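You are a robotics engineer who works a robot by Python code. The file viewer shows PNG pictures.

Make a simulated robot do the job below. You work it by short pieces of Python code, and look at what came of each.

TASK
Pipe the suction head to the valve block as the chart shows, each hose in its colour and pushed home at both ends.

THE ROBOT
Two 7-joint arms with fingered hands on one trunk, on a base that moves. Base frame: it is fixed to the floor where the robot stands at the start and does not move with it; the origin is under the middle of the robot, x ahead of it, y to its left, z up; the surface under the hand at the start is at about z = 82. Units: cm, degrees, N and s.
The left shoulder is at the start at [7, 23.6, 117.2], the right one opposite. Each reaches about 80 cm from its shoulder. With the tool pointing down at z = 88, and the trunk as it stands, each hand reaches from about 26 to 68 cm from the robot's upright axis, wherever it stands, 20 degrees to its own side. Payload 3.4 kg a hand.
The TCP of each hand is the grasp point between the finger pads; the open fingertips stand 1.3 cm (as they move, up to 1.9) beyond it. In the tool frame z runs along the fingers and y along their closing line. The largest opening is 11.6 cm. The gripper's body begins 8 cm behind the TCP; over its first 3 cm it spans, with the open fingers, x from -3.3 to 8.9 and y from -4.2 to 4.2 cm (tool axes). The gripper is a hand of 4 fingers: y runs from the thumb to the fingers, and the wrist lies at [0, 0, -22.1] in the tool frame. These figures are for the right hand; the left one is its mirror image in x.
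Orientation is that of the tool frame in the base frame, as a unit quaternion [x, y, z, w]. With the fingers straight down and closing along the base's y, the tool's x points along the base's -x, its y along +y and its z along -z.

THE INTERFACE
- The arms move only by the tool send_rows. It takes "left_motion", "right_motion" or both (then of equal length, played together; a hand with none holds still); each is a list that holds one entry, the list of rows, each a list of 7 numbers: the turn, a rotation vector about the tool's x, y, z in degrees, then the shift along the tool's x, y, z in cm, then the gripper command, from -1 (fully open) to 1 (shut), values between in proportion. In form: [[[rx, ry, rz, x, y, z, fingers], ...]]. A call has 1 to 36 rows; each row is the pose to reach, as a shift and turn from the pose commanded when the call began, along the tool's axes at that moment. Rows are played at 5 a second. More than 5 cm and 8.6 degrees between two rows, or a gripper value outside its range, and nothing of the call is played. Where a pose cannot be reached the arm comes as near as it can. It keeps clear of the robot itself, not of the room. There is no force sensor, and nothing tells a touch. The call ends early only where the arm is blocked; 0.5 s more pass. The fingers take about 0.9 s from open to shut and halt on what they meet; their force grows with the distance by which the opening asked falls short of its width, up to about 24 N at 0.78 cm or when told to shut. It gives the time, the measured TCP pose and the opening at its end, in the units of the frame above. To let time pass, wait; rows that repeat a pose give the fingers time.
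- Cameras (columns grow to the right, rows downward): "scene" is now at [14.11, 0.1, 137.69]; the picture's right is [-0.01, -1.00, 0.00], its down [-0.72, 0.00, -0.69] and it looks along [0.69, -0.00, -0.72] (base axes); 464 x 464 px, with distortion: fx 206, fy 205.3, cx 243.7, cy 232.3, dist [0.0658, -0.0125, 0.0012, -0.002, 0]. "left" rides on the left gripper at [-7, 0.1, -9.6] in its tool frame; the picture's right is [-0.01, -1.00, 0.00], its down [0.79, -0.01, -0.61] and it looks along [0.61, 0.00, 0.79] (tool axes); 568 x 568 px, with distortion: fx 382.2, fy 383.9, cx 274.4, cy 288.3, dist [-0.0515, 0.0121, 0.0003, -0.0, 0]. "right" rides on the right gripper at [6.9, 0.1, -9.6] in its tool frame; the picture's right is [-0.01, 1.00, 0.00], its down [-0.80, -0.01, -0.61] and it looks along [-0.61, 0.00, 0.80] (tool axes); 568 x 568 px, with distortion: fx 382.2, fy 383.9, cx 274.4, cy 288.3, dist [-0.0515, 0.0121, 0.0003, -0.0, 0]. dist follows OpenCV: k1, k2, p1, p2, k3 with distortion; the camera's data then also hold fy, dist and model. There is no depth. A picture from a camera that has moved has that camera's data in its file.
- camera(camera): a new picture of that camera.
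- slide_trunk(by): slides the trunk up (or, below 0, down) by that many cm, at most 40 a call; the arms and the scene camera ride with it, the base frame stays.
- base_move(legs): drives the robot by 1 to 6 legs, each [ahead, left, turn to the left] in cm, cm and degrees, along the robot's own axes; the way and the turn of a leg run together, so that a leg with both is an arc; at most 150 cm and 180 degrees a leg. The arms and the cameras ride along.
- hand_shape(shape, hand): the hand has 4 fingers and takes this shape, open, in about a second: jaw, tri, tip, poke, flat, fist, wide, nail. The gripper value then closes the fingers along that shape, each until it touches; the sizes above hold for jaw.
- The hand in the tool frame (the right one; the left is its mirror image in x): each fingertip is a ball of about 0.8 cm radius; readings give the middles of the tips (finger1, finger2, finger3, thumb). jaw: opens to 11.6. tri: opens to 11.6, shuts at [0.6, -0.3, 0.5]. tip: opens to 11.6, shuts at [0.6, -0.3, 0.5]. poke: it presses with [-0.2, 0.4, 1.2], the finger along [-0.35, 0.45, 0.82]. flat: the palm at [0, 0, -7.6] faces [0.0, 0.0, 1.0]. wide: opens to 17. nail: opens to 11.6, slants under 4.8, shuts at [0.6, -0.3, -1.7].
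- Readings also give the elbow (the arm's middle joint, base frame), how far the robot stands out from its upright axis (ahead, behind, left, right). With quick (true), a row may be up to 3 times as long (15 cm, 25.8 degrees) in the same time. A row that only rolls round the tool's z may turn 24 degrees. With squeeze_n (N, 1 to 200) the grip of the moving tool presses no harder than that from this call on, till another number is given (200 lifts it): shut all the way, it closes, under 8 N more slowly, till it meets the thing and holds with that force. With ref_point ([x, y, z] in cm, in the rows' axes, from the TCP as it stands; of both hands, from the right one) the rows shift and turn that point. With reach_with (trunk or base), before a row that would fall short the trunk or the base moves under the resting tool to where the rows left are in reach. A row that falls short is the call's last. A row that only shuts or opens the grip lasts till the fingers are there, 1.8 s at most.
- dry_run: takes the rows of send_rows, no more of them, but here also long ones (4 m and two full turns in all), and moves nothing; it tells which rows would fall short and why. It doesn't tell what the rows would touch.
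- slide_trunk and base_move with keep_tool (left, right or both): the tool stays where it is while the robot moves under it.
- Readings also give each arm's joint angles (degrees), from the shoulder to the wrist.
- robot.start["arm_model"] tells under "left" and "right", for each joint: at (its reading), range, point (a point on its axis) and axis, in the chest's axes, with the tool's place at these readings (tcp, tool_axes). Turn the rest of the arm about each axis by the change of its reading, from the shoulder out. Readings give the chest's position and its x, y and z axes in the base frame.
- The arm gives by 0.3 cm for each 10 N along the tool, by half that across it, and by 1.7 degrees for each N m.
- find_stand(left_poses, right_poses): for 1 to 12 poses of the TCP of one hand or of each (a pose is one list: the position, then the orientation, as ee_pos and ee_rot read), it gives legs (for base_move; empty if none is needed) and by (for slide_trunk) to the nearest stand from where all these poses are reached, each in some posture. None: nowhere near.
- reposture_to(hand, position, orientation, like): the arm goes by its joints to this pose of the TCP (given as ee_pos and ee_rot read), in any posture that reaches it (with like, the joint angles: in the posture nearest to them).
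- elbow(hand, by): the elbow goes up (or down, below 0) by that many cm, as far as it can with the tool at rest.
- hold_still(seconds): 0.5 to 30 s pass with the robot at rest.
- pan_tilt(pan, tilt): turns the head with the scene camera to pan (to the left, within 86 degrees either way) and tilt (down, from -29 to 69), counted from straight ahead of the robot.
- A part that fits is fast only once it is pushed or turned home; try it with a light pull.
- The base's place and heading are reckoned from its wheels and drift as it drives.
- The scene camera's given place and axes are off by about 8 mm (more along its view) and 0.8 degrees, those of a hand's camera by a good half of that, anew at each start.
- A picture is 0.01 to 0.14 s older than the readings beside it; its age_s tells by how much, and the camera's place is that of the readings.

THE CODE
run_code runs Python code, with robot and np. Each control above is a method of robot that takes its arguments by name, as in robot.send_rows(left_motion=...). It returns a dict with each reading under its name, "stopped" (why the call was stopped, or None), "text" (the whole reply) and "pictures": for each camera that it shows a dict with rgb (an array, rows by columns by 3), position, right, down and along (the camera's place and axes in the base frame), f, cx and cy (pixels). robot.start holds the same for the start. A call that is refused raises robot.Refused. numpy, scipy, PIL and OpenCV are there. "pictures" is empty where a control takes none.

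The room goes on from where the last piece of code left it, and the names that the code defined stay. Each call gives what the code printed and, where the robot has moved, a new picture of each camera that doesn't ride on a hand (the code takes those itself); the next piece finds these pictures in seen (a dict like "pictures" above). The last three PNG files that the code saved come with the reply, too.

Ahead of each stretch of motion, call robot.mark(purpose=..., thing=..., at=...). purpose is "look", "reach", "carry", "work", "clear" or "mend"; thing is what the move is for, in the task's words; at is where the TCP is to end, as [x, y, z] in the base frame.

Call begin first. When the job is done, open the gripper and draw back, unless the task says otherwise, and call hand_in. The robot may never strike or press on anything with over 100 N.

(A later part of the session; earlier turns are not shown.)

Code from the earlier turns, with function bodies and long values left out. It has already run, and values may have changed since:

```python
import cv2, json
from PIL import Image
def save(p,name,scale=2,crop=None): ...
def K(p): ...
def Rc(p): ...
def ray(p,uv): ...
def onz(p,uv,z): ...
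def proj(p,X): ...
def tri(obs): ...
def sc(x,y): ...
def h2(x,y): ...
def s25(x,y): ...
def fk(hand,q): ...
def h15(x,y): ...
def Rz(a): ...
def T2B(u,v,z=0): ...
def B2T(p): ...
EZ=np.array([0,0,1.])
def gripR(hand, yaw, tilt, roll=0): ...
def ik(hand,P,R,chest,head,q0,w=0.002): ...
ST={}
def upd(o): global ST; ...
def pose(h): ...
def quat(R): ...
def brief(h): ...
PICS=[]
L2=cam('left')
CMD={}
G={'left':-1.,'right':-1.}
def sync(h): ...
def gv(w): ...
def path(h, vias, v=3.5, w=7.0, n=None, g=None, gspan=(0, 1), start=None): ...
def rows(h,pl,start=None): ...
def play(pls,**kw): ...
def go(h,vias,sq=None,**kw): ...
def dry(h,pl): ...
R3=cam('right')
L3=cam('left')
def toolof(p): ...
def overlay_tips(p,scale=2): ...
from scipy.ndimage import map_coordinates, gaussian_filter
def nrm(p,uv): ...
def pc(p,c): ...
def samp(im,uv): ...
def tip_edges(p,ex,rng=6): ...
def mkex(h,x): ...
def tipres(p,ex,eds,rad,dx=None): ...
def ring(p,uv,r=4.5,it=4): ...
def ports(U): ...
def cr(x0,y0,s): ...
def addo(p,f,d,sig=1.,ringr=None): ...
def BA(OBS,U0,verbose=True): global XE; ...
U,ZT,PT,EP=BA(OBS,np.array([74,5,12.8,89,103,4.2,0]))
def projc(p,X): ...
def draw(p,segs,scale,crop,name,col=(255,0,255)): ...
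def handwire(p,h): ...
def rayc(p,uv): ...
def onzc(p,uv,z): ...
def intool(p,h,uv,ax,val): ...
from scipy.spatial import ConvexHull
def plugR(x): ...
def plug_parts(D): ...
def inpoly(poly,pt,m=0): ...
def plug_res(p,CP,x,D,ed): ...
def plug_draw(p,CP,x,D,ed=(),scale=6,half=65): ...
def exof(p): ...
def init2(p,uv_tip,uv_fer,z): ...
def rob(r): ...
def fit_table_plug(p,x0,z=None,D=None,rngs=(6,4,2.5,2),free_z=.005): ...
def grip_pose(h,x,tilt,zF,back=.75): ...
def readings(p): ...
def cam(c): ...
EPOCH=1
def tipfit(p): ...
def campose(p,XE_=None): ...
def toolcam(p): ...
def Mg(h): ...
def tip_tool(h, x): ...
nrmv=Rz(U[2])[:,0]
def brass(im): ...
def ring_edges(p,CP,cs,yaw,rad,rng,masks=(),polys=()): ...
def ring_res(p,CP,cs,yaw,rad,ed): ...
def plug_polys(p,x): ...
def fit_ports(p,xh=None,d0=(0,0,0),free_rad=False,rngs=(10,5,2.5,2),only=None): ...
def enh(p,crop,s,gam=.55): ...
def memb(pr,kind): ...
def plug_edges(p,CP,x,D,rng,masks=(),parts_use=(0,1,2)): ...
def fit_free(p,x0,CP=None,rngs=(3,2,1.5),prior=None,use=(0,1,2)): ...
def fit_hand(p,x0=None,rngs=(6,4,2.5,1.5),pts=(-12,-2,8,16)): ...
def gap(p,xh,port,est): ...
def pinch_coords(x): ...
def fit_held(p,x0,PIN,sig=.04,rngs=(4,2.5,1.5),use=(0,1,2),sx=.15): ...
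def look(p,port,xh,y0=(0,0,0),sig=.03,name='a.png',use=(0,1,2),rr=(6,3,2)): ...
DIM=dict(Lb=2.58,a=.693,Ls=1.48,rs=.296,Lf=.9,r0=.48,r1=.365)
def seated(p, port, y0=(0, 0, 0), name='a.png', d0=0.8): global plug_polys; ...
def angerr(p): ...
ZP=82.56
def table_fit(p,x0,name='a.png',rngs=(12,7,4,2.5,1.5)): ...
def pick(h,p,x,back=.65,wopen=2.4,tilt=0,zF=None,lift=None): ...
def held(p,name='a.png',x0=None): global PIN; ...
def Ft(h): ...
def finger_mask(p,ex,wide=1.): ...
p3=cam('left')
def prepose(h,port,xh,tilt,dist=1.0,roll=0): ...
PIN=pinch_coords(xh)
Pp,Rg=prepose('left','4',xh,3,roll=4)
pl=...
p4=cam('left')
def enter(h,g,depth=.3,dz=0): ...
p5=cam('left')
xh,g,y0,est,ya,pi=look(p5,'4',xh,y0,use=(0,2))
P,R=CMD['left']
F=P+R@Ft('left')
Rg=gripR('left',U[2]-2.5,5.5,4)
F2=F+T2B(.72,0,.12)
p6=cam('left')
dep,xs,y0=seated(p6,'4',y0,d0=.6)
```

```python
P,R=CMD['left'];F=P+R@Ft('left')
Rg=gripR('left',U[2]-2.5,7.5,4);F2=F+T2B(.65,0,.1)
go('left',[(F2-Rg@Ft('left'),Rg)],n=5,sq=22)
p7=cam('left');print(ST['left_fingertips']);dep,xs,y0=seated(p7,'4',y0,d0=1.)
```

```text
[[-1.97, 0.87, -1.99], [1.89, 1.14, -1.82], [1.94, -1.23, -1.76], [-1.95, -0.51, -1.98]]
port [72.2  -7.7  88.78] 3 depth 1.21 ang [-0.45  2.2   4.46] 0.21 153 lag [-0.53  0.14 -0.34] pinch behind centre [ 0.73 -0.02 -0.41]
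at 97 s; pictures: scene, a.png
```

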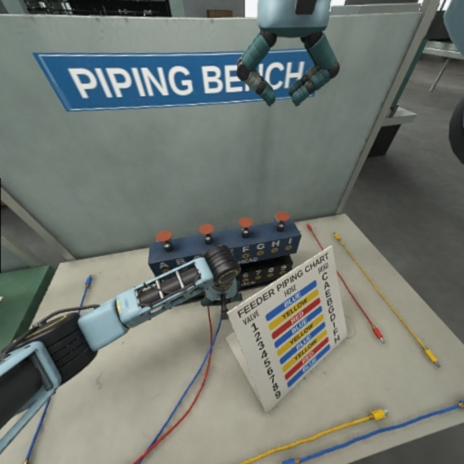

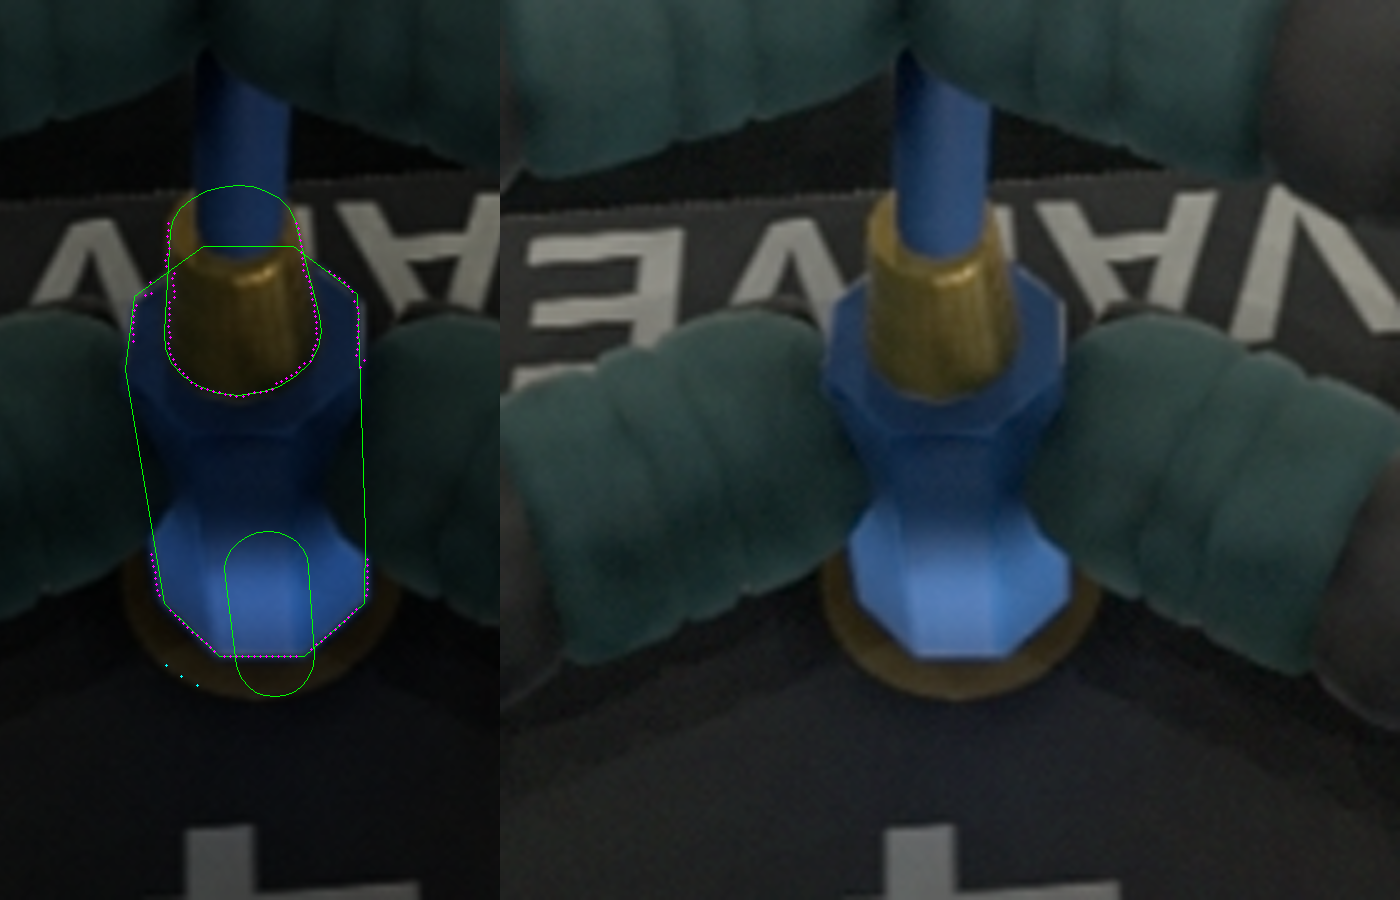

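```python
import inspect
def ring_edges(p,CP,cs,yaw,rad,rng,masks=(),polys=()):
    B=gaussian_filter(brass(p['rgb']),.55);ey=Rz(yaw)[:,1];out=[]
    MC=np.array([m[0] for m in masks]).reshape(-1,2);MR=np.array([m[1] for m in masks])
    for k,c in cs.items():
        cc=(c-CP[0])@CP[1]
        if cc[2]<3 or np.abs(cc[:2]/cc[2]).max()>.8: continue
        uc=pc(p,cc)[0];an=np.linspace(0,2*np.pi,64,endpoint=False)
        W=c+rad*(np.outer(np.cos(an),ey)+np.outer(np.sin(an),EZ));uv=pc(p,(W-CP[0])@CP[1])
        tg=np.roll(uv,-1,0)-np.roll(uv,1,0);nv=np.c_[tg[:,1],-tg[:,0]];nv/=np.linalg.norm(nv,axis=1)[:,None];nv*=np.sign(((uv-uc)*nv).sum(1))[:,None]
        for a,m,n_ in zip(an,uv,nv):
            if not(8<m[0]<560 and 8<m[1]<(528 if p['cam']=='left' else 478)): continue
            if (len(MR) and (np.linalg.norm(MC-m,axis=1)<MR+1.5).any()) or any(inpoly(pl_,m,4) for pl_ in polys): continue
            ss=np.arange(-rng-2,rng+2.01,.25);u=m+ss[:,None]*n_;pr=map_coordinates(B,[u[:,1],u[:,0]],order=1,mode='nearest')
            dc=(pr[:-16]-pr[16:])*np.exp(-(ss[8:-8]/(2*rng))**2);b=np.argmax(dc);con=pr[b]-pr[b+16]
            if con<5 or pr[b+16]>.35*pr[b]: continue
            s_=ss[b]+np.trapezoid(np.clip((pr[b:b+17]-pr[b+16])/con,0,1),dx=.25)
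            out.append((k,a,n_,m+s_*n_))
    return out
def seated(p,port,y0=(0,0,0),name='a.png',d0=1.1):
    CP=campose(p);est=ports(U);x=np.r_[est[port]+np.array(y0)-nrmv*(DIM['Lb']/2+1.18-d0),U[2],0,ROLL]
    def polys(x):
        pp=plug_parts(DIM);uvs=[pc(p,((x[:3]+v@plugR(x).T)-CP[0])@CP[1]) for v in (pp[0],pp[2])];return [u[ConvexHull(u).vertices] for u in uvs]
    global plug_polys
    keep=plug_polys;plug_polys=lambda p_,x_:polys(x)
    try: est,y,red,e2=fit_ports(p,x,y0,rngs=(7,3,2))
    finally: plug_polys=keep
    x[:3]=est[port]-nrmv*(DIM['Lb']/2+1.18-d0)
    def pr(y):
        d=B2T(y[:3]+plugR(y)[:,0]*(DIM['Lb']/2+.5)-est[port]);return np.r_[d[1]/.03,d[2]/.02,(y[3]-U[2])/1.5,y[4]/1.5,(y[5]-ROLL)/15]
    x,ed,e=fit_free(p,x,CP,(7,4,2.5,1.5),pr,(0,2))
    dep=B2T(x[:3]-est[port])[0]+DIM['Lb']/2+1.18
    print('port',B2T(est[port]),len(red),'DEPTH %.2f'%dep,'ang',x[3:]-[U[2],0,0],round(e,2),len(ed),'lag',B2T(readings(p)[0]-p['cmd'][0]),'centre-pinch',B2T(x[:3]-(p['tool'][0]+p['tool'][1]@Ft(p['cam']))))
    im=plug_draw(p,CP,x,DIM,ed,4,90);c=pc(p,((x[:3]+plug_parts(DIM)[0]@plugR(x).T)-CP[0])@CP[1]).mean(0).round().astype(int)-90
    for e_ in red: cv2.circle(im,tuple(int(a) for a in((e_[3]-c+.5)*4-.5).round()),1,(0,255,255),-1)
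    Image.fromarray(np.hstack([im[:,160:-160],enh(p,(c[0],c[1],c[0]+180,c[1]+180),4,.7)])).save(name)
    return dep,x,y[:3]
ROLL=4
dep,xs,y0=seated(p7,'4',y0,'b.png')
P,R=CMD['left']
play({'left':[(P+T2B(-.3,0,-.1),R,1.),(P+T2B(-.6,-.05,-.2),R,1.),(P+T2B(-.8,-.05,-.2),R,1.)]})
p8=cam('left');dep,xs,y0=seated(p8,'4',y0)
```

```text
port [72.19 -7.74 88.76] 27 DEPTH 1.27 ang [-0.56  2.4   4.76] 0.22 154 lag [-0.53  0.14 -0.34] centre-pinch [ 0.78 -0.02 -0.44]
port [72.24 -7.71 88.84] 31 DEPTH 1.25 ang [-0.06  3.39  4.29] 0.22 154 lag [ 0.22  0.17 -0.14] centre-pinch [ 0.86 -0.01 -0.4 ]
at 98 s; pictures: scene, b.png, a.png
```

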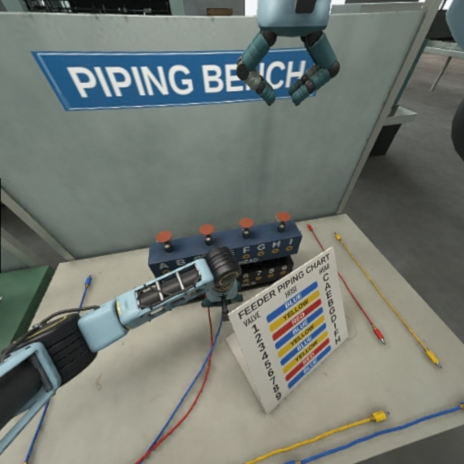

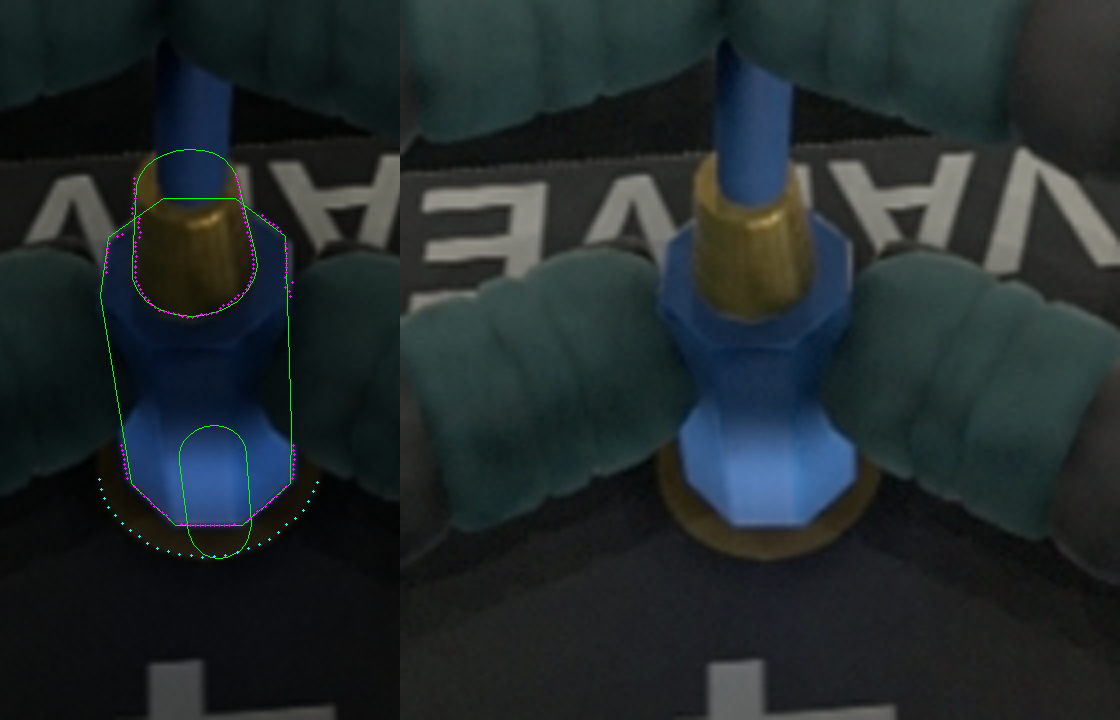

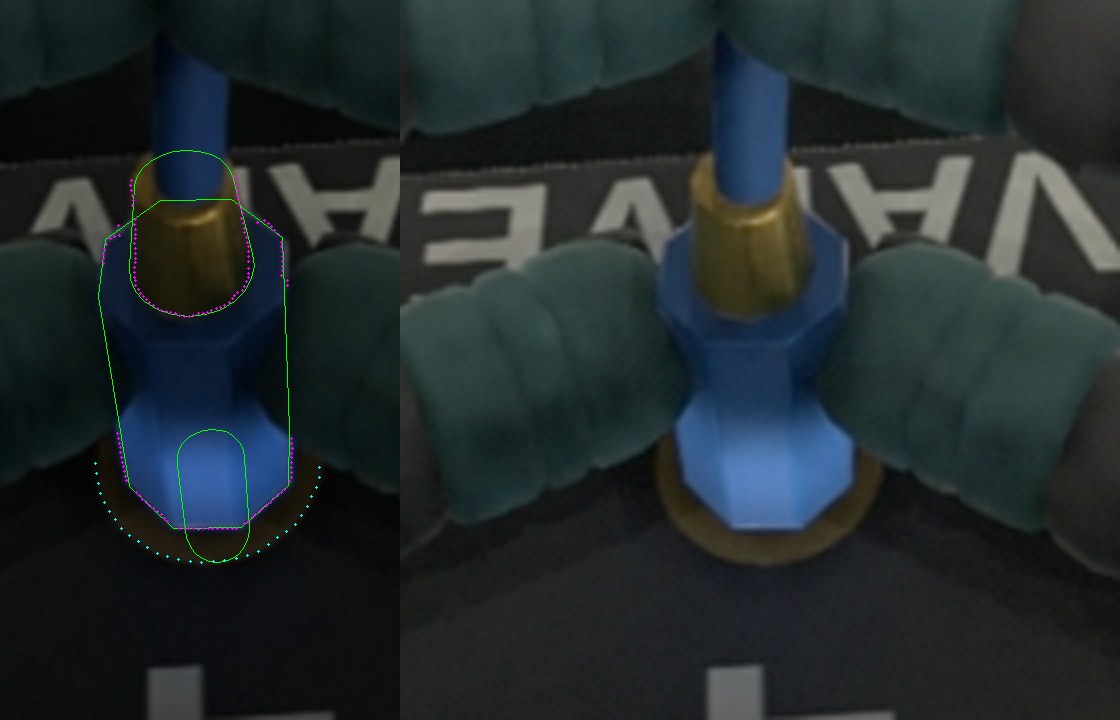

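```python
def release(h,w=2.0,up=2.2,side=0):
    P,R=CMD[h];P=P+T2B(.2,0,0)
    return [(P,R,gv(1.3)),(P+T2B(0,side*.3,.15),R,gv(w-.2)),(P+T2B(-.1,side*.6,.7),R,gv(w)),(P+T2B(-.3,side,up),R,gv(w))]
def cont(h,pl,vias,**kw):
    g0=G[h];G[h]=pl[-1][2]
    try: return pl+path(h,vias,start=(pl[-1][0],pl[-1][1]),**kw)
    finally: G[h]=g0
robot.mark(purpose='clear',thing='blue hose at valve 4',at=T2B(66,20,96).tolist())
pl=release('left',side=-.2)
pl=cont('left',pl,[(T2B(66,-3,93),gripR('left',13,6)),(T2B(66,12,96),gripR('left',13,2)),(T2B(71,24,96),gripR('left',30,0))],v=4,g=gv(2.6))
print(dry('left',pl));play({'left':pl});brief('left')
robot.mark(purpose='look',thing='free hose ends',at=CMD['left'][0].tolist())
upd(robot.pan_tilt(pan=12,tilt=62))
Sx=cam('scene');save(Sx,'s.png',2.4);Lp=cam('left');save(Lp,'l.png',1.5)
```

```text
every row is in reach
left fingertips at the last pose, as now bent (base frame): [[62.5, 37.8, 97.9], [66.0, 39.4, 97.8], [64.8, 41.4, 97.8], [61.9, 38.9, 97.9]]
left T [71.09 24.06 96.08] q [ 21.  80. -34. 114.  76. -83. -30.] w 2.47 elbowT [ 46.  42. 123.] chest [24.72, 1.61, 128.2] base [24.25, 1.52, -0.1] t 101.3
at 102 s; pictures: scene, s.png, l.png
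```

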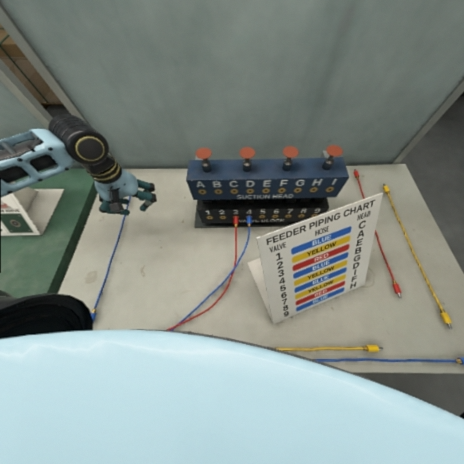

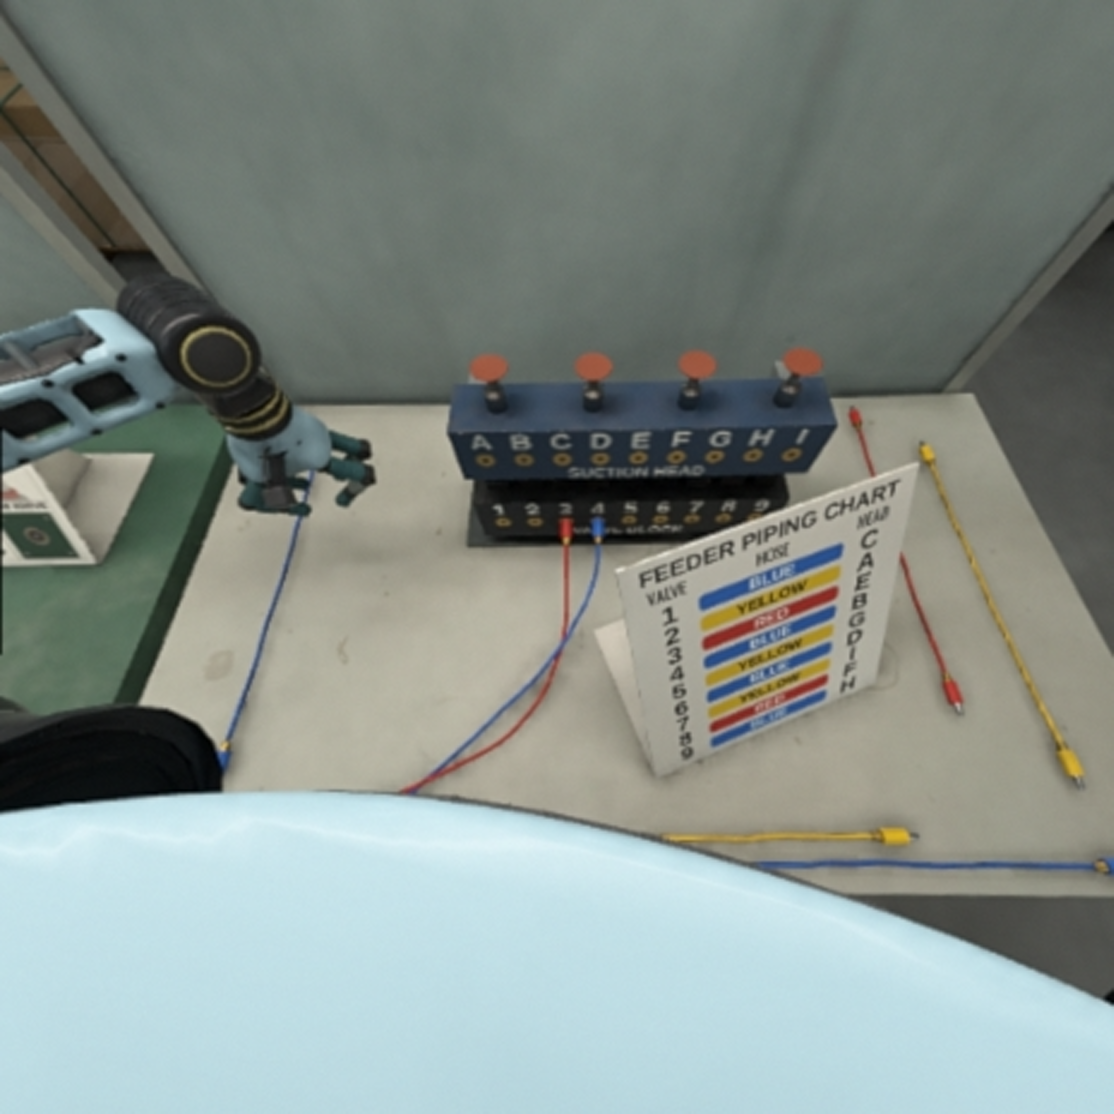

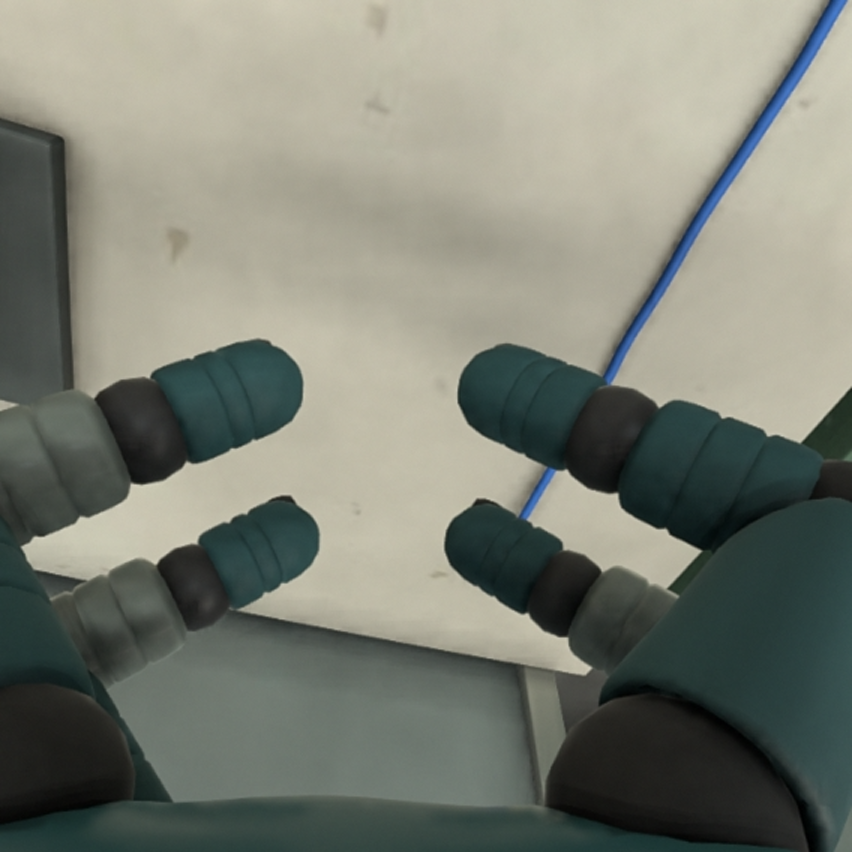

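```python
def base(legs,**kw):
    global EPOCH
    b0=np.array(ST['robot x, y, heading']);o=upd(robot.base_move(legs=legs,**kw));b1=np.array(ST['robot x, y, heading'])
    Rd=Rz(b1[2]-b0[2])
    for h in CMD:
        P,R=CMD[h];P2=Rd@(P-np.r_[b0[:2],0])+np.r_[b1[:2],0];CMD[h]=(P2,Rd@R)
        if np.linalg.norm(P2-pose(h)[0])>.6: print('resync',h,P2-pose(h)[0]);sync(h)
    EPOCH+=1;print('base T',B2T(np.r_[b1[:2],0])[:2],'headT %.1f'%(b1[2]-U[2]),o['stopped'])
    return o
def base_to(u,v,headT=None,**kw):
    b=np.array(ST['robot x, y, heading']);d=Rz(-b[2])@(T2B(u,v)-np.r_[b[:2],0]);turn=0 if headT is None else headT+U[2]-b[2]
    if abs(turn)>.01:   # chord of an arc
        a=np.radians(turn);M=np.array([[np.sin(a),-(1-np.cos(a))],[1-np.cos(a),np.sin(a)]])/a;d=np.linalg.solve(M,d[:2])
    return base([[round(float(d[0]),2),round(float(d[1]),2),round(float(turn),2)]],**kw)
def trunk(by,**kw):
    z0=ST['chest position'][2];o=upd(robot.slide_trunk(by=by,**kw));dz=ST['chest position'][2]-z0
    if abs(dz-by)<.3: dz=by
    for h in CMD:
        CMD[h]=(CMD[h][0]+EZ*dz,CMD[h][1])
        if np.linalg.norm(CMD[h][0]-pose(h)[0])>.6: print('resync',h);sync(h)
xy=np.r_[T2B(89.95,9.82,ZP),102.6,0,0]
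Ph,Rh=grip_pose('left',xy,-28,86.5,back=.2)
robot.mark(purpose='reach',thing='yellow hose behind the unit',at=(Ph-EZ*3.7).tolist())
base_to(30,-2)
pl=path('left',[(T2B(86,20,92),gripR('left',75,-16)),(Ph,Rh)],v=3,w=7)
print(len(pl),dry('left',pl))
q,e,pts=ik('left',Ph,Rh,np.array(ST['chest position']),ST['robot x, y, heading'][2],np.array(ST['left_joint angles']));print(q,e,B2T(pts[3]),B2T(pts[5]))
```

```text
resync left [ 0.4  -0.48 -0.  ]
base T [30.1  -2.28] headT -13.4 None
14 every row is in reach
left fingertips at the last pose, as now bent (base frame): [[88.2, 26.7, 88.3], [87.6, 30.0, 86.5], [83.5, 29.1, 86.5], [84.2, 25.8, 88.3]]
[ 38.8   31.81 -37.57  59.94  72.25 -73.17  18.03] 0.0014256212934126572 [ 61.87  27.88 110.97] [ 90.01  17.54 105.43]
at 104 s; pictures: scene
```

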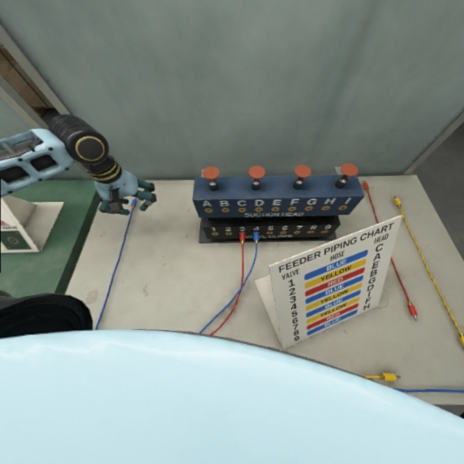

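```python
pp=[p for p in PICS if p['cam']=='left' and p['st'].get('left_shape')=='nail'][0]
print(B2T(onzc(pp,h15(197,597),83.05)),B2T(onzc(pp,h15(298,612),83.05)),B2T(onzc(L2,h15(251,424),83.05)),B2T(onzc(L3,h2(11,236),83.05)))
for z in(106.4,108): print([B2T(onzc(R3,h15(*a),z)) for a in[(800,182),(843,175),(331,281),(370,275)]])
Image.fromarray(enh(pp,(60,260,240,520),4,.6)).save('a.png');Image.fromarray(enh(L2,(60,200,260,540),3,.6)).save('b.png')
```

```text
[82.52  6.15 83.05] [84.93 11.21 83.05] [82.54  6.37 83.05] [82.28  6.19 83.05]
[array([ 81.91,   2.99, 106.4 ]), array([ 82.05,   5.87, 106.4 ]), array([ 81.64, -30.6 , 106.4 ]), array([ 81.86, -27.62, 106.4 ])]
[array([ 81.3 ,   2.07, 108.  ]), array([ 81.44,   4.83, 108.  ]), array([ 81.04, -30.21, 108.  ]), array([ 81.26, -27.34, 108.  ])]
at 104 s; pictures: a.png, b.png
```

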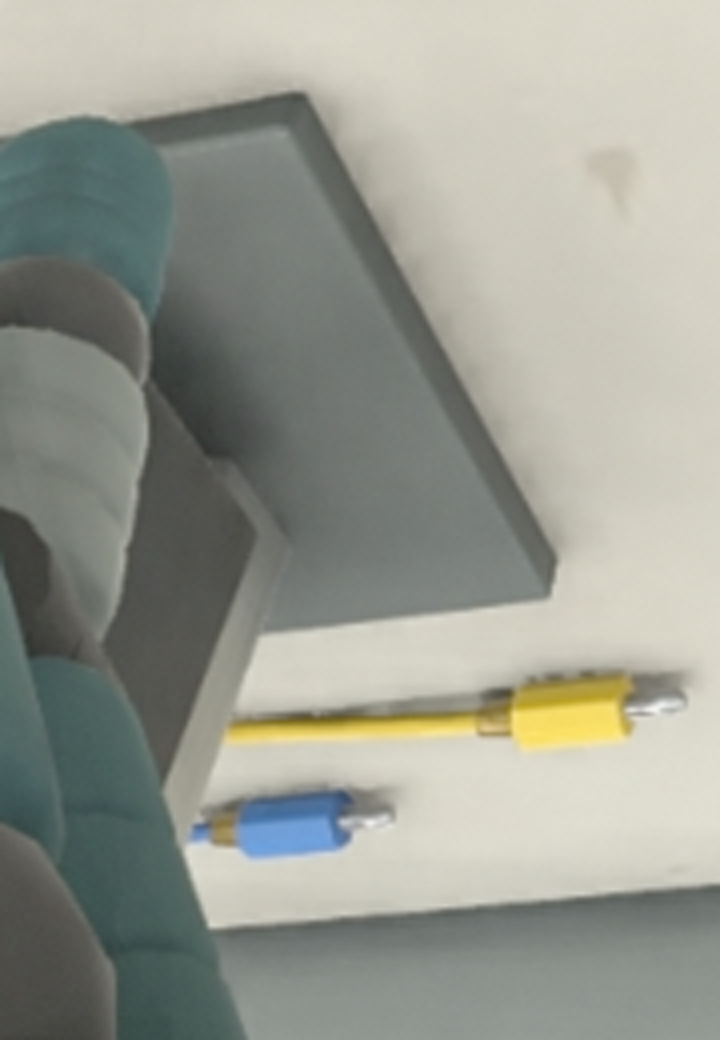

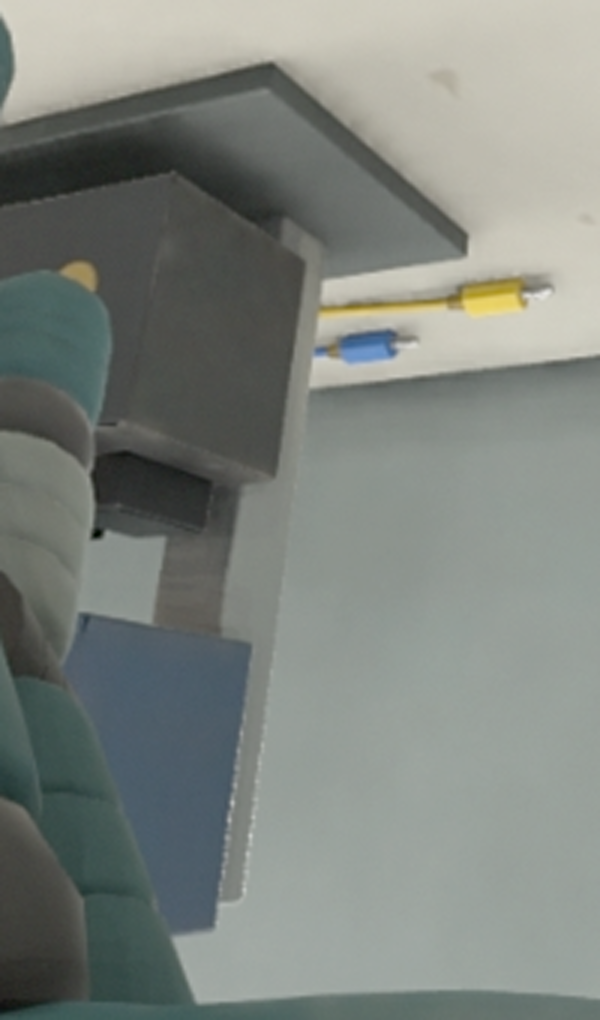

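```python
pl=path('left',[(T2B(87,20,92),gripR('left',80,-18)),(Ph+T2B(.3,3,1.5),Rh),(Ph+T2B(.2,0,0),Rh)],v=3,w=7,g=gv(2.4))
play({'left':pl});brief('left')
COL='yellow';Lp=cam('left');xy=table_fit(Lp,xy)
```

```text
left T [90.18  7.02 85.76] q [ 38.  30. -34.  60.  69. -76.  18.] w 2.33 elbowT [ 62.  27. 110.] chest [30.25, 4.73, 128.29] base [29.85, 4.6, -0.3] t 108.5
plug T [89.76  9.82 82.56] yawT 89.2 pitch -0.1 roll -0.9 res 0.18 231
at 109 s; pictures: scene, a.png
```

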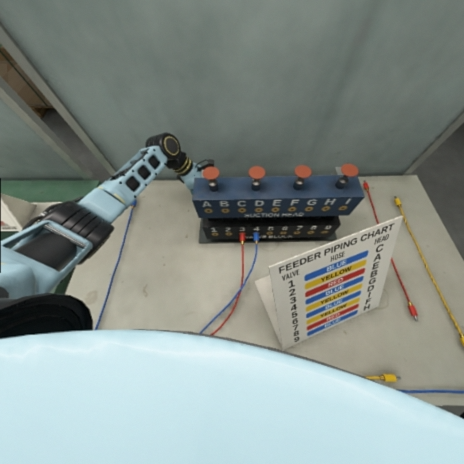

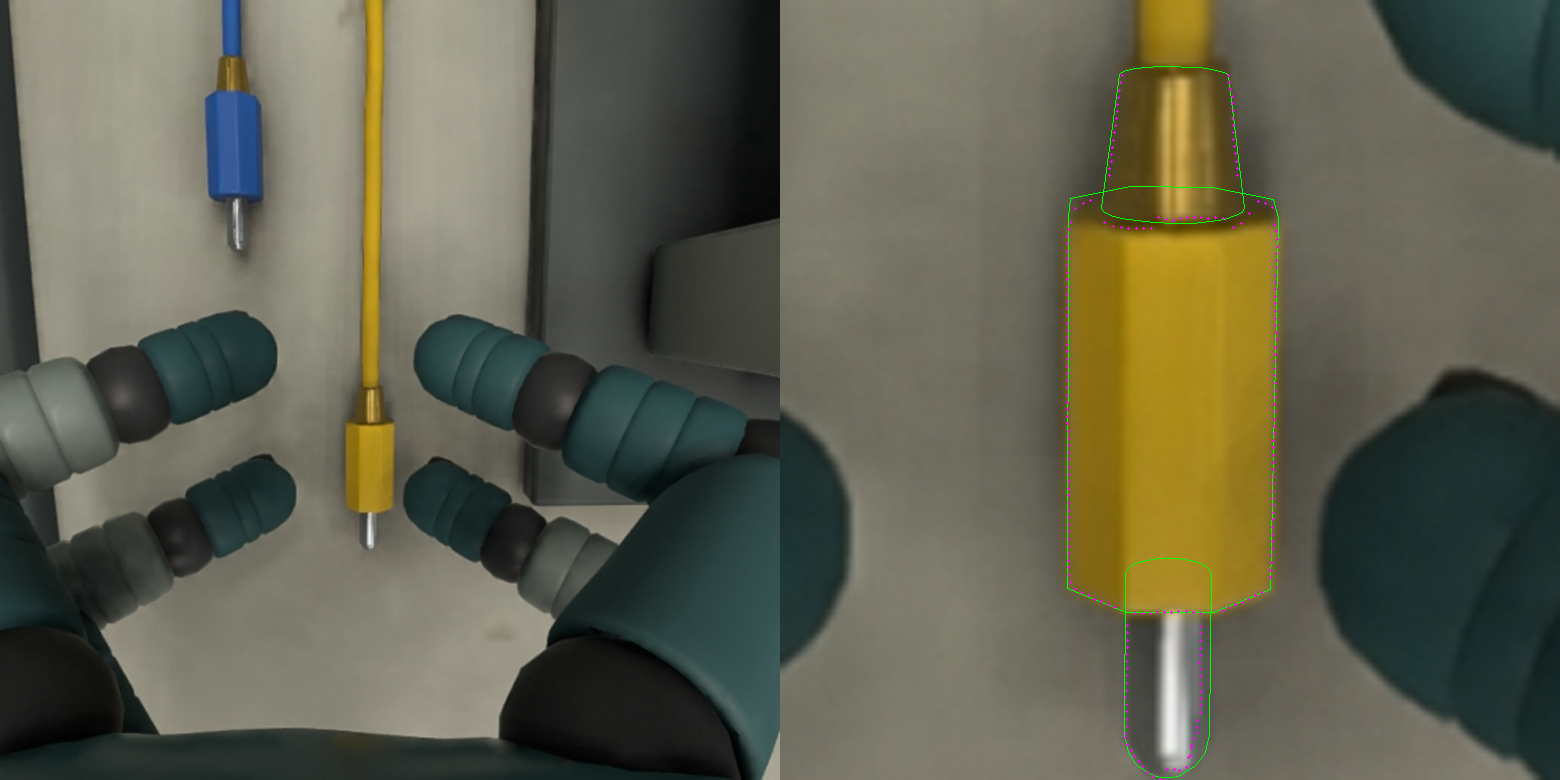

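```python
ZF={'left':82.78,'right':82.78}
def pick(h,p,x,back=.55,tilt=0,zF=None,sq=5):
    P,R=grip_pose(h,x,tilt,zF or ZF[h],back=back)
    P[:2]+=(CMD[h][0]-p['tool'][0])[:2]
    pl=path(h,[(P+EZ*1.7,R),(P,R)] if CMD[h][0][2]-P[2]>2.2 else [(P,R)],v=1.6,g=gv(2.4),gspan=(0,.5))
    play({h:pl+[(P,R,1.)]},squeeze_n=sq)
    return cam(h)
p1=pick('left',Lp,xy,back=.4,tilt=-28,sq=6);print(readings(p1)[0]-CMD['left'][0],ST['left_fingertips'])
xh=held(p1,'a.png',np.array([.5,0,-.2,0,28,0]))
def atF(h,u,v,z,yawT,tilt,roll=0):
    R=gripR(h,yawT+U[2],tilt,roll);return T2B(u,v,z)-R@Ft(h),R
vias=[atF('left',90,12,85,90,-28),atF('left',89.5,24,92,90,-28),atF('left',87,36,106,95,-28),atF('left',82,42,120,110,-28),atF('left',66,35,108,135,-24),atF('left',52,26,91,140,-18),atF('left',47.5,23.5,83.6,140,-15)]
pl=path('left',vias,v=3.8);print(len(pl),dry('left',pl))
q=np.array(ST['left_joint angles'])
for P,R in vias:
    q,e,pts=ik('left',P,R,np.array(ST['chest position']),-.3,q);print(q.round(),round(e,2),B2T(pts[3]).round(),B2T(pts[5]).round())
```

```text
[-0.02 -0.28  0.09] [[-1.89, 0.64, -1.95], [1.98, 1.33, -1.81], [1.91, -1.3, -1.8], [-1.9, -0.72, -1.87]]
held [ 0.73 -0.06 -0.04 -0.51 23.51 -3.5 ] res 0.32 204 pin [-0.66  0.06  0.33] tips [0.64, 1.33, -1.3, -0.72]
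31 left hand would fall short: row 23, 24, 25, 26, 27, 28, 29, 30, 31 (row 23: joint 4 at its end (1 is at the shoulder); short by 0.8 cm and 0.0 degrees; another posture of the arm reaches the last pose; with reach_with the robot looks for a place from which the rows are in reach)
left fingertips at the last pose, as now bent (base frame): [[44.6, 32.5, 84.8], [41.6, 34.8, 83.7], [40.5, 32.5, 83.7], [44.0, 31.4, 84.8]]
[ 36.  31. -32.  57.  70. -74.  13.] 0.0 [ 61.  28. 110.] [ 90.  20. 104.]
[ 32.  47. -24.  65.  79. -84.   8.] 0.0 [ 59.  35. 113.] [ 90.  32. 111.]
[ 31.  66. -12.  70.  91. -98.  10.] 0.0 [ 56.  41. 120.] [ 86.  44. 125.]
[  23.   75.   15.   76.   93. -113.   27.] 0.0 [ 54.  44. 124.] [ 79.  49. 139.]
[ -26.   31.   62.  134.   74. -115.   55.] 0.0 [ 38.  37. 108.] [ 61.  40. 127.]
[-66.   1.  34. 144.  47. -72.  41.] 2.35 [ 20.  27. 115.] [ 49.  31. 109.]
[-66. -21.  24. 139.  28. -66.  26.] 0.0 [ 18.  16. 115.] [ 45.  26. 104.]
at 111 s; pictures: scene, a.png
```

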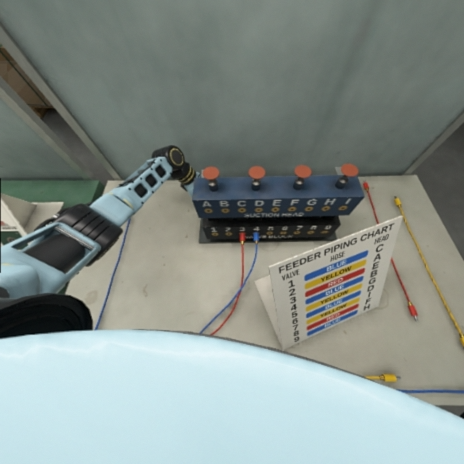

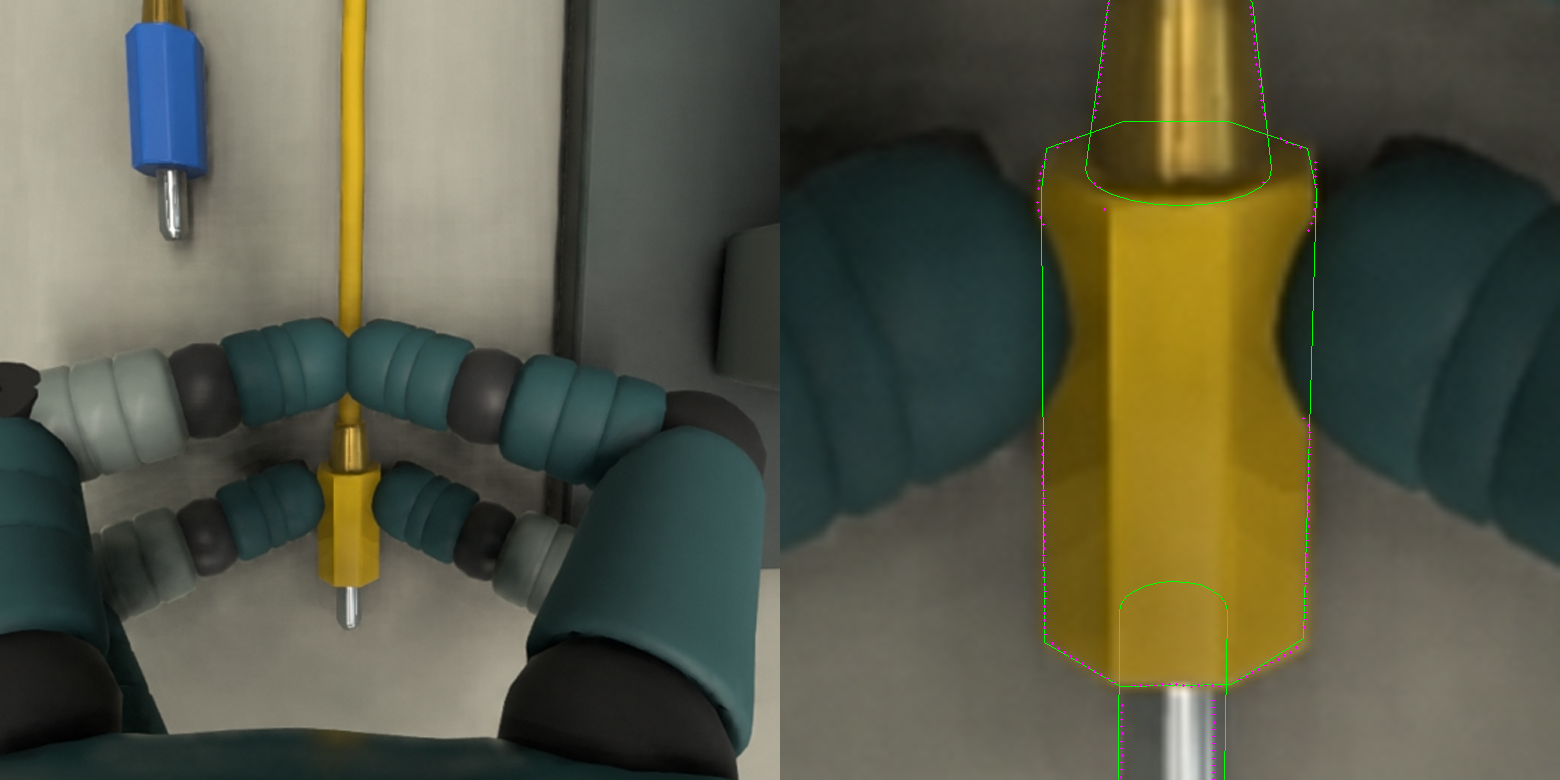

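```python
vias=[atF('left',90,12,85,90,-28),atF('left',89.5,24,92,90,-28),atF('left',87,36,106,95,-28),atF('left',82,43,120,110,-26),atF('left',70,38,108,130,-14),atF('left',59,29,91,140,-6),atF('left',53,25,84.6,140,-4)]
pl=path('left',vias,v=3.8);t=dry('left',pl);print(len(pl),t)
if t.startswith('every'):
    robot.mark(purpose='carry',thing='yellow hose out from behind the unit',at=vias[-1][0].tolist())
    play({'left':pl});brief('left');print(ST['left_fingertips'])
    Sx=cam('scene');save(Sx,'s.png',2);Lp=cam('left');save(Lp,'l.png',1.5)
```

```text
30 every row is in reach
left fingertips at the last pose, as now bent (base frame): [[49.7, 35.2, 85.1], [46.7, 37.5, 84.7], [45.5, 35.2, 84.7], [49.1, 34.0, 85.1]]
left T [54.56 23.67 83.21] q [  7.  93. -75. 139.  25. -46. 136.] w 0.02 elbowT [ 50.  46. 127.] chest [30.09, 4.89, 128.12] base [29.85, 4.6, -0.3] t 118.0
[[-1.88, 0.5, -1.61], [1.94, 0.59, -1.74], [1.93, -0.65, -1.86], [-1.89, -0.52, -1.69]]
at 118 s; pictures: scene, s.png, l.png
```

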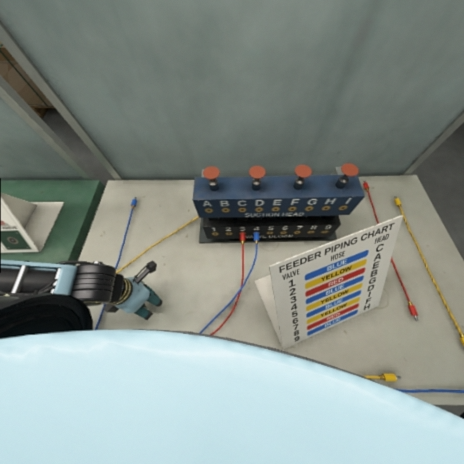

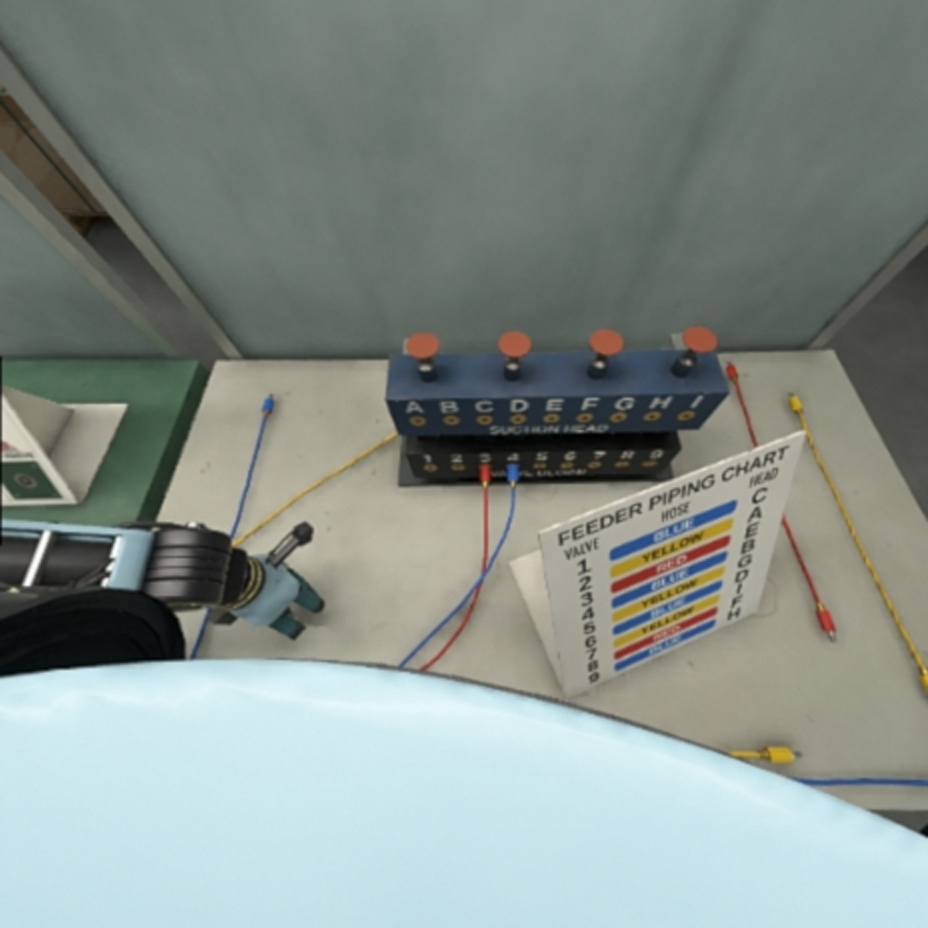

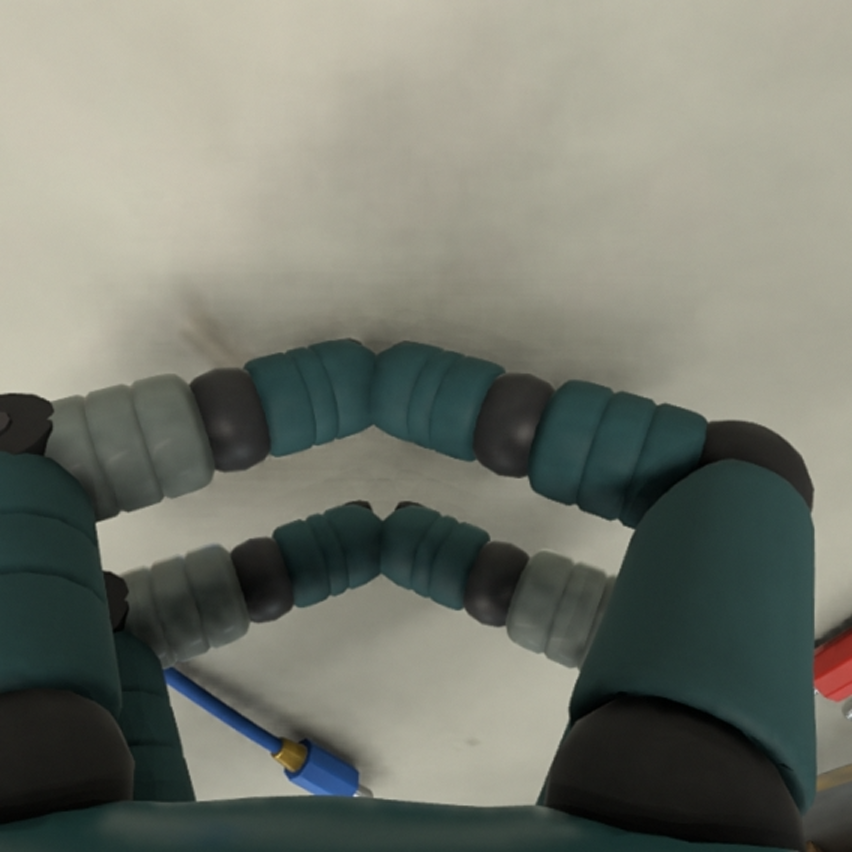

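```python
robot.mark(purpose='mend',thing='yellow hose',at=T2B(76,26,98).tolist())
pl=path('left',[atF('left',60,27,92,125,0),atF('left',76,27,100,100,0)],v=3.8,g=gv(2.6));print(dry('left',pl))
play({'left':pl});brief('left')
Sx=cam('scene');save(Sx,'s.png',2);Lp=cam('left');save(Lp,'l.png',1.5)
```

```text
every row is in reach
left fingertips at the last pose, as now bent (base frame): [[70.1, 40.2, 99.9], [68.6, 43.7, 100.1], [67.5, 43.2, 100.1], [69.1, 39.7, 100.0]]
left T [76.36 25.18 98.35] q [ 28.  82. -39. 117.  79. -84.  55.] w 2.64 elbowT [ 53.  44. 124.] chest [30.16, 4.96, 128.18] base [29.85, 4.6, -0.3] t 120.6
at 121 s; pictures: scene, s.png, l.png
```

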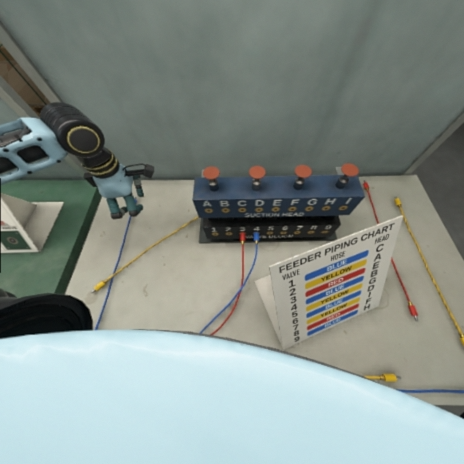

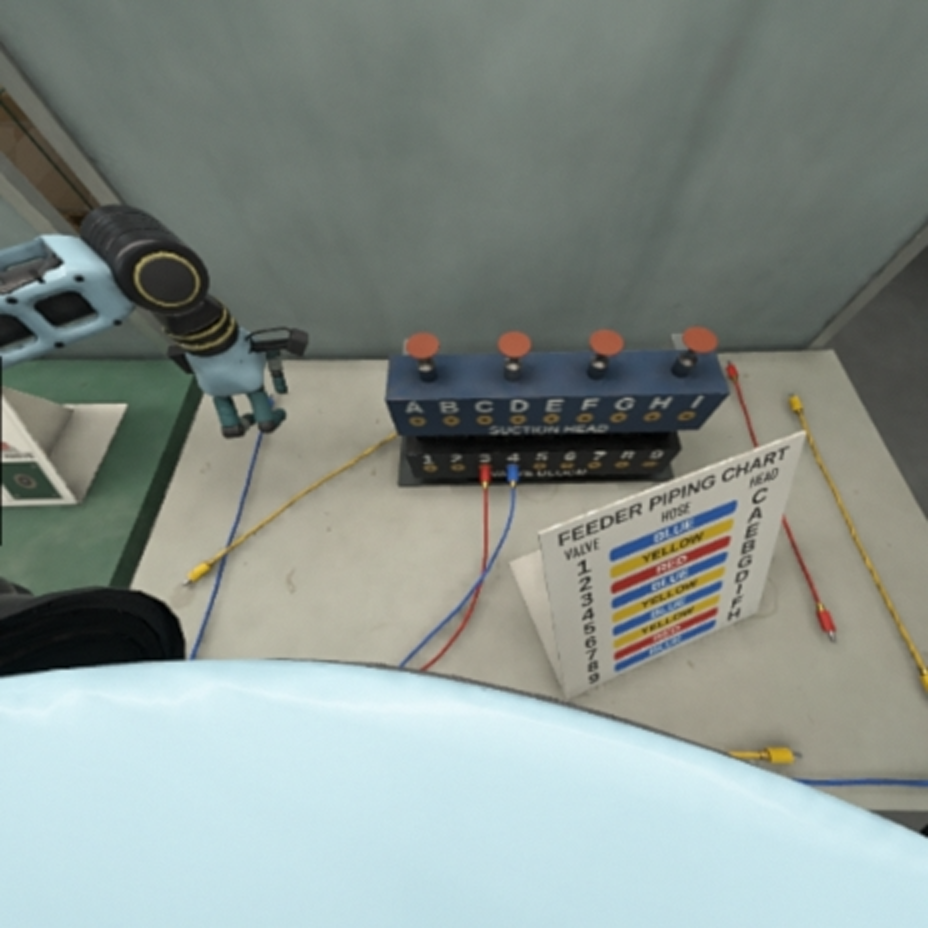

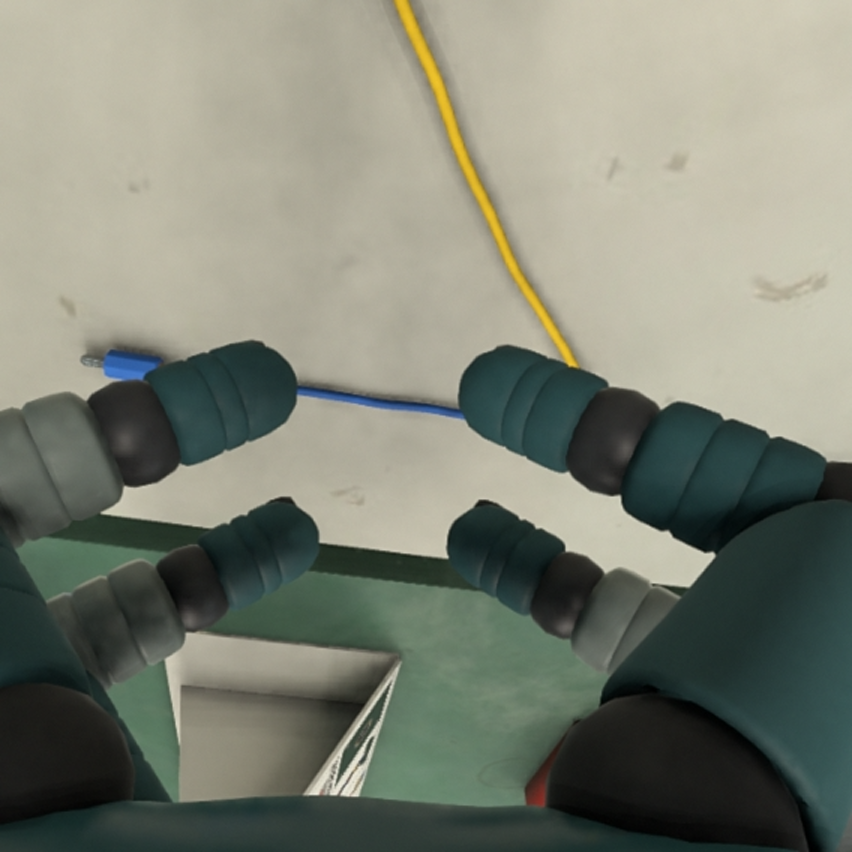

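```python
a=onzc(Sx,h2(184,584),ZP);b=onzc(Sx,h2(208,565),ZP);print(B2T(a),B2T(b),B2T(onzc(Sx,h2(393,437),82.3)),B2T(onzc(Sx,h2(226,552),82.5)),B2T(onzc(Sx,h2(268,404),ZP)))
pq=[p for p in PICS if p['cam']=='left'][-2]
print('free ends',B2T(onzc(pq,h15(330,770),ZP)),B2T(onzc(pq,h15(835,665),ZP)))
xy=init2(Sx,h2(184,584),h2(208,565),ZP);xy[3]=135+U[2]
Ph,Rh=grip_pose('left',xy,0,87.5,back=.55)
pl=path('left',[(Ph+T2B(4,-3,4),Rh),(Ph,Rh)],v=3.8);t=dry('left',pl);print(t)
robot.mark(purpose='mend',thing='yellow hose plug',at=(Ph-EZ*4.7).tolist())
if t.startswith('every'):
    play({'left':pl});brief('left');Lp=cam('left');xy=table_fit(Lp,xy,rngs=(20,12,7,4,2.5,1.5))
```

```text
[57.62 40.19 82.56] [60.25 37.7  82.56] [82.29 12.68 82.3 ] [62.15 35.73 82.5 ] [89.68 35.75 82.56]
free ends [43.92 35.51 82.56] [38.4  18.8  82.56]
every row is in reach
left fingertips at the last pose, as now bent (base frame): [[53.7, 50.6, 87.5], [50.5, 52.7, 87.5], [48.3, 49.1, 87.5], [51.5, 47.1, 87.6]]
left T [60.68 37.19 85.88] q [ 10. 109. -71. 124.  69. -30.  89.] w 2.64 elbowT [ 48.  45. 135.] chest [30.11, 5.0, 128.18] base [29.85, 4.6, -0.3] t 123.0
plug T [58.76 38.55 82.56] yawT 136.8 pitch -0.2 roll 0.3 res 0.16 201
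at 123 s; pictures: scene, a.png
```

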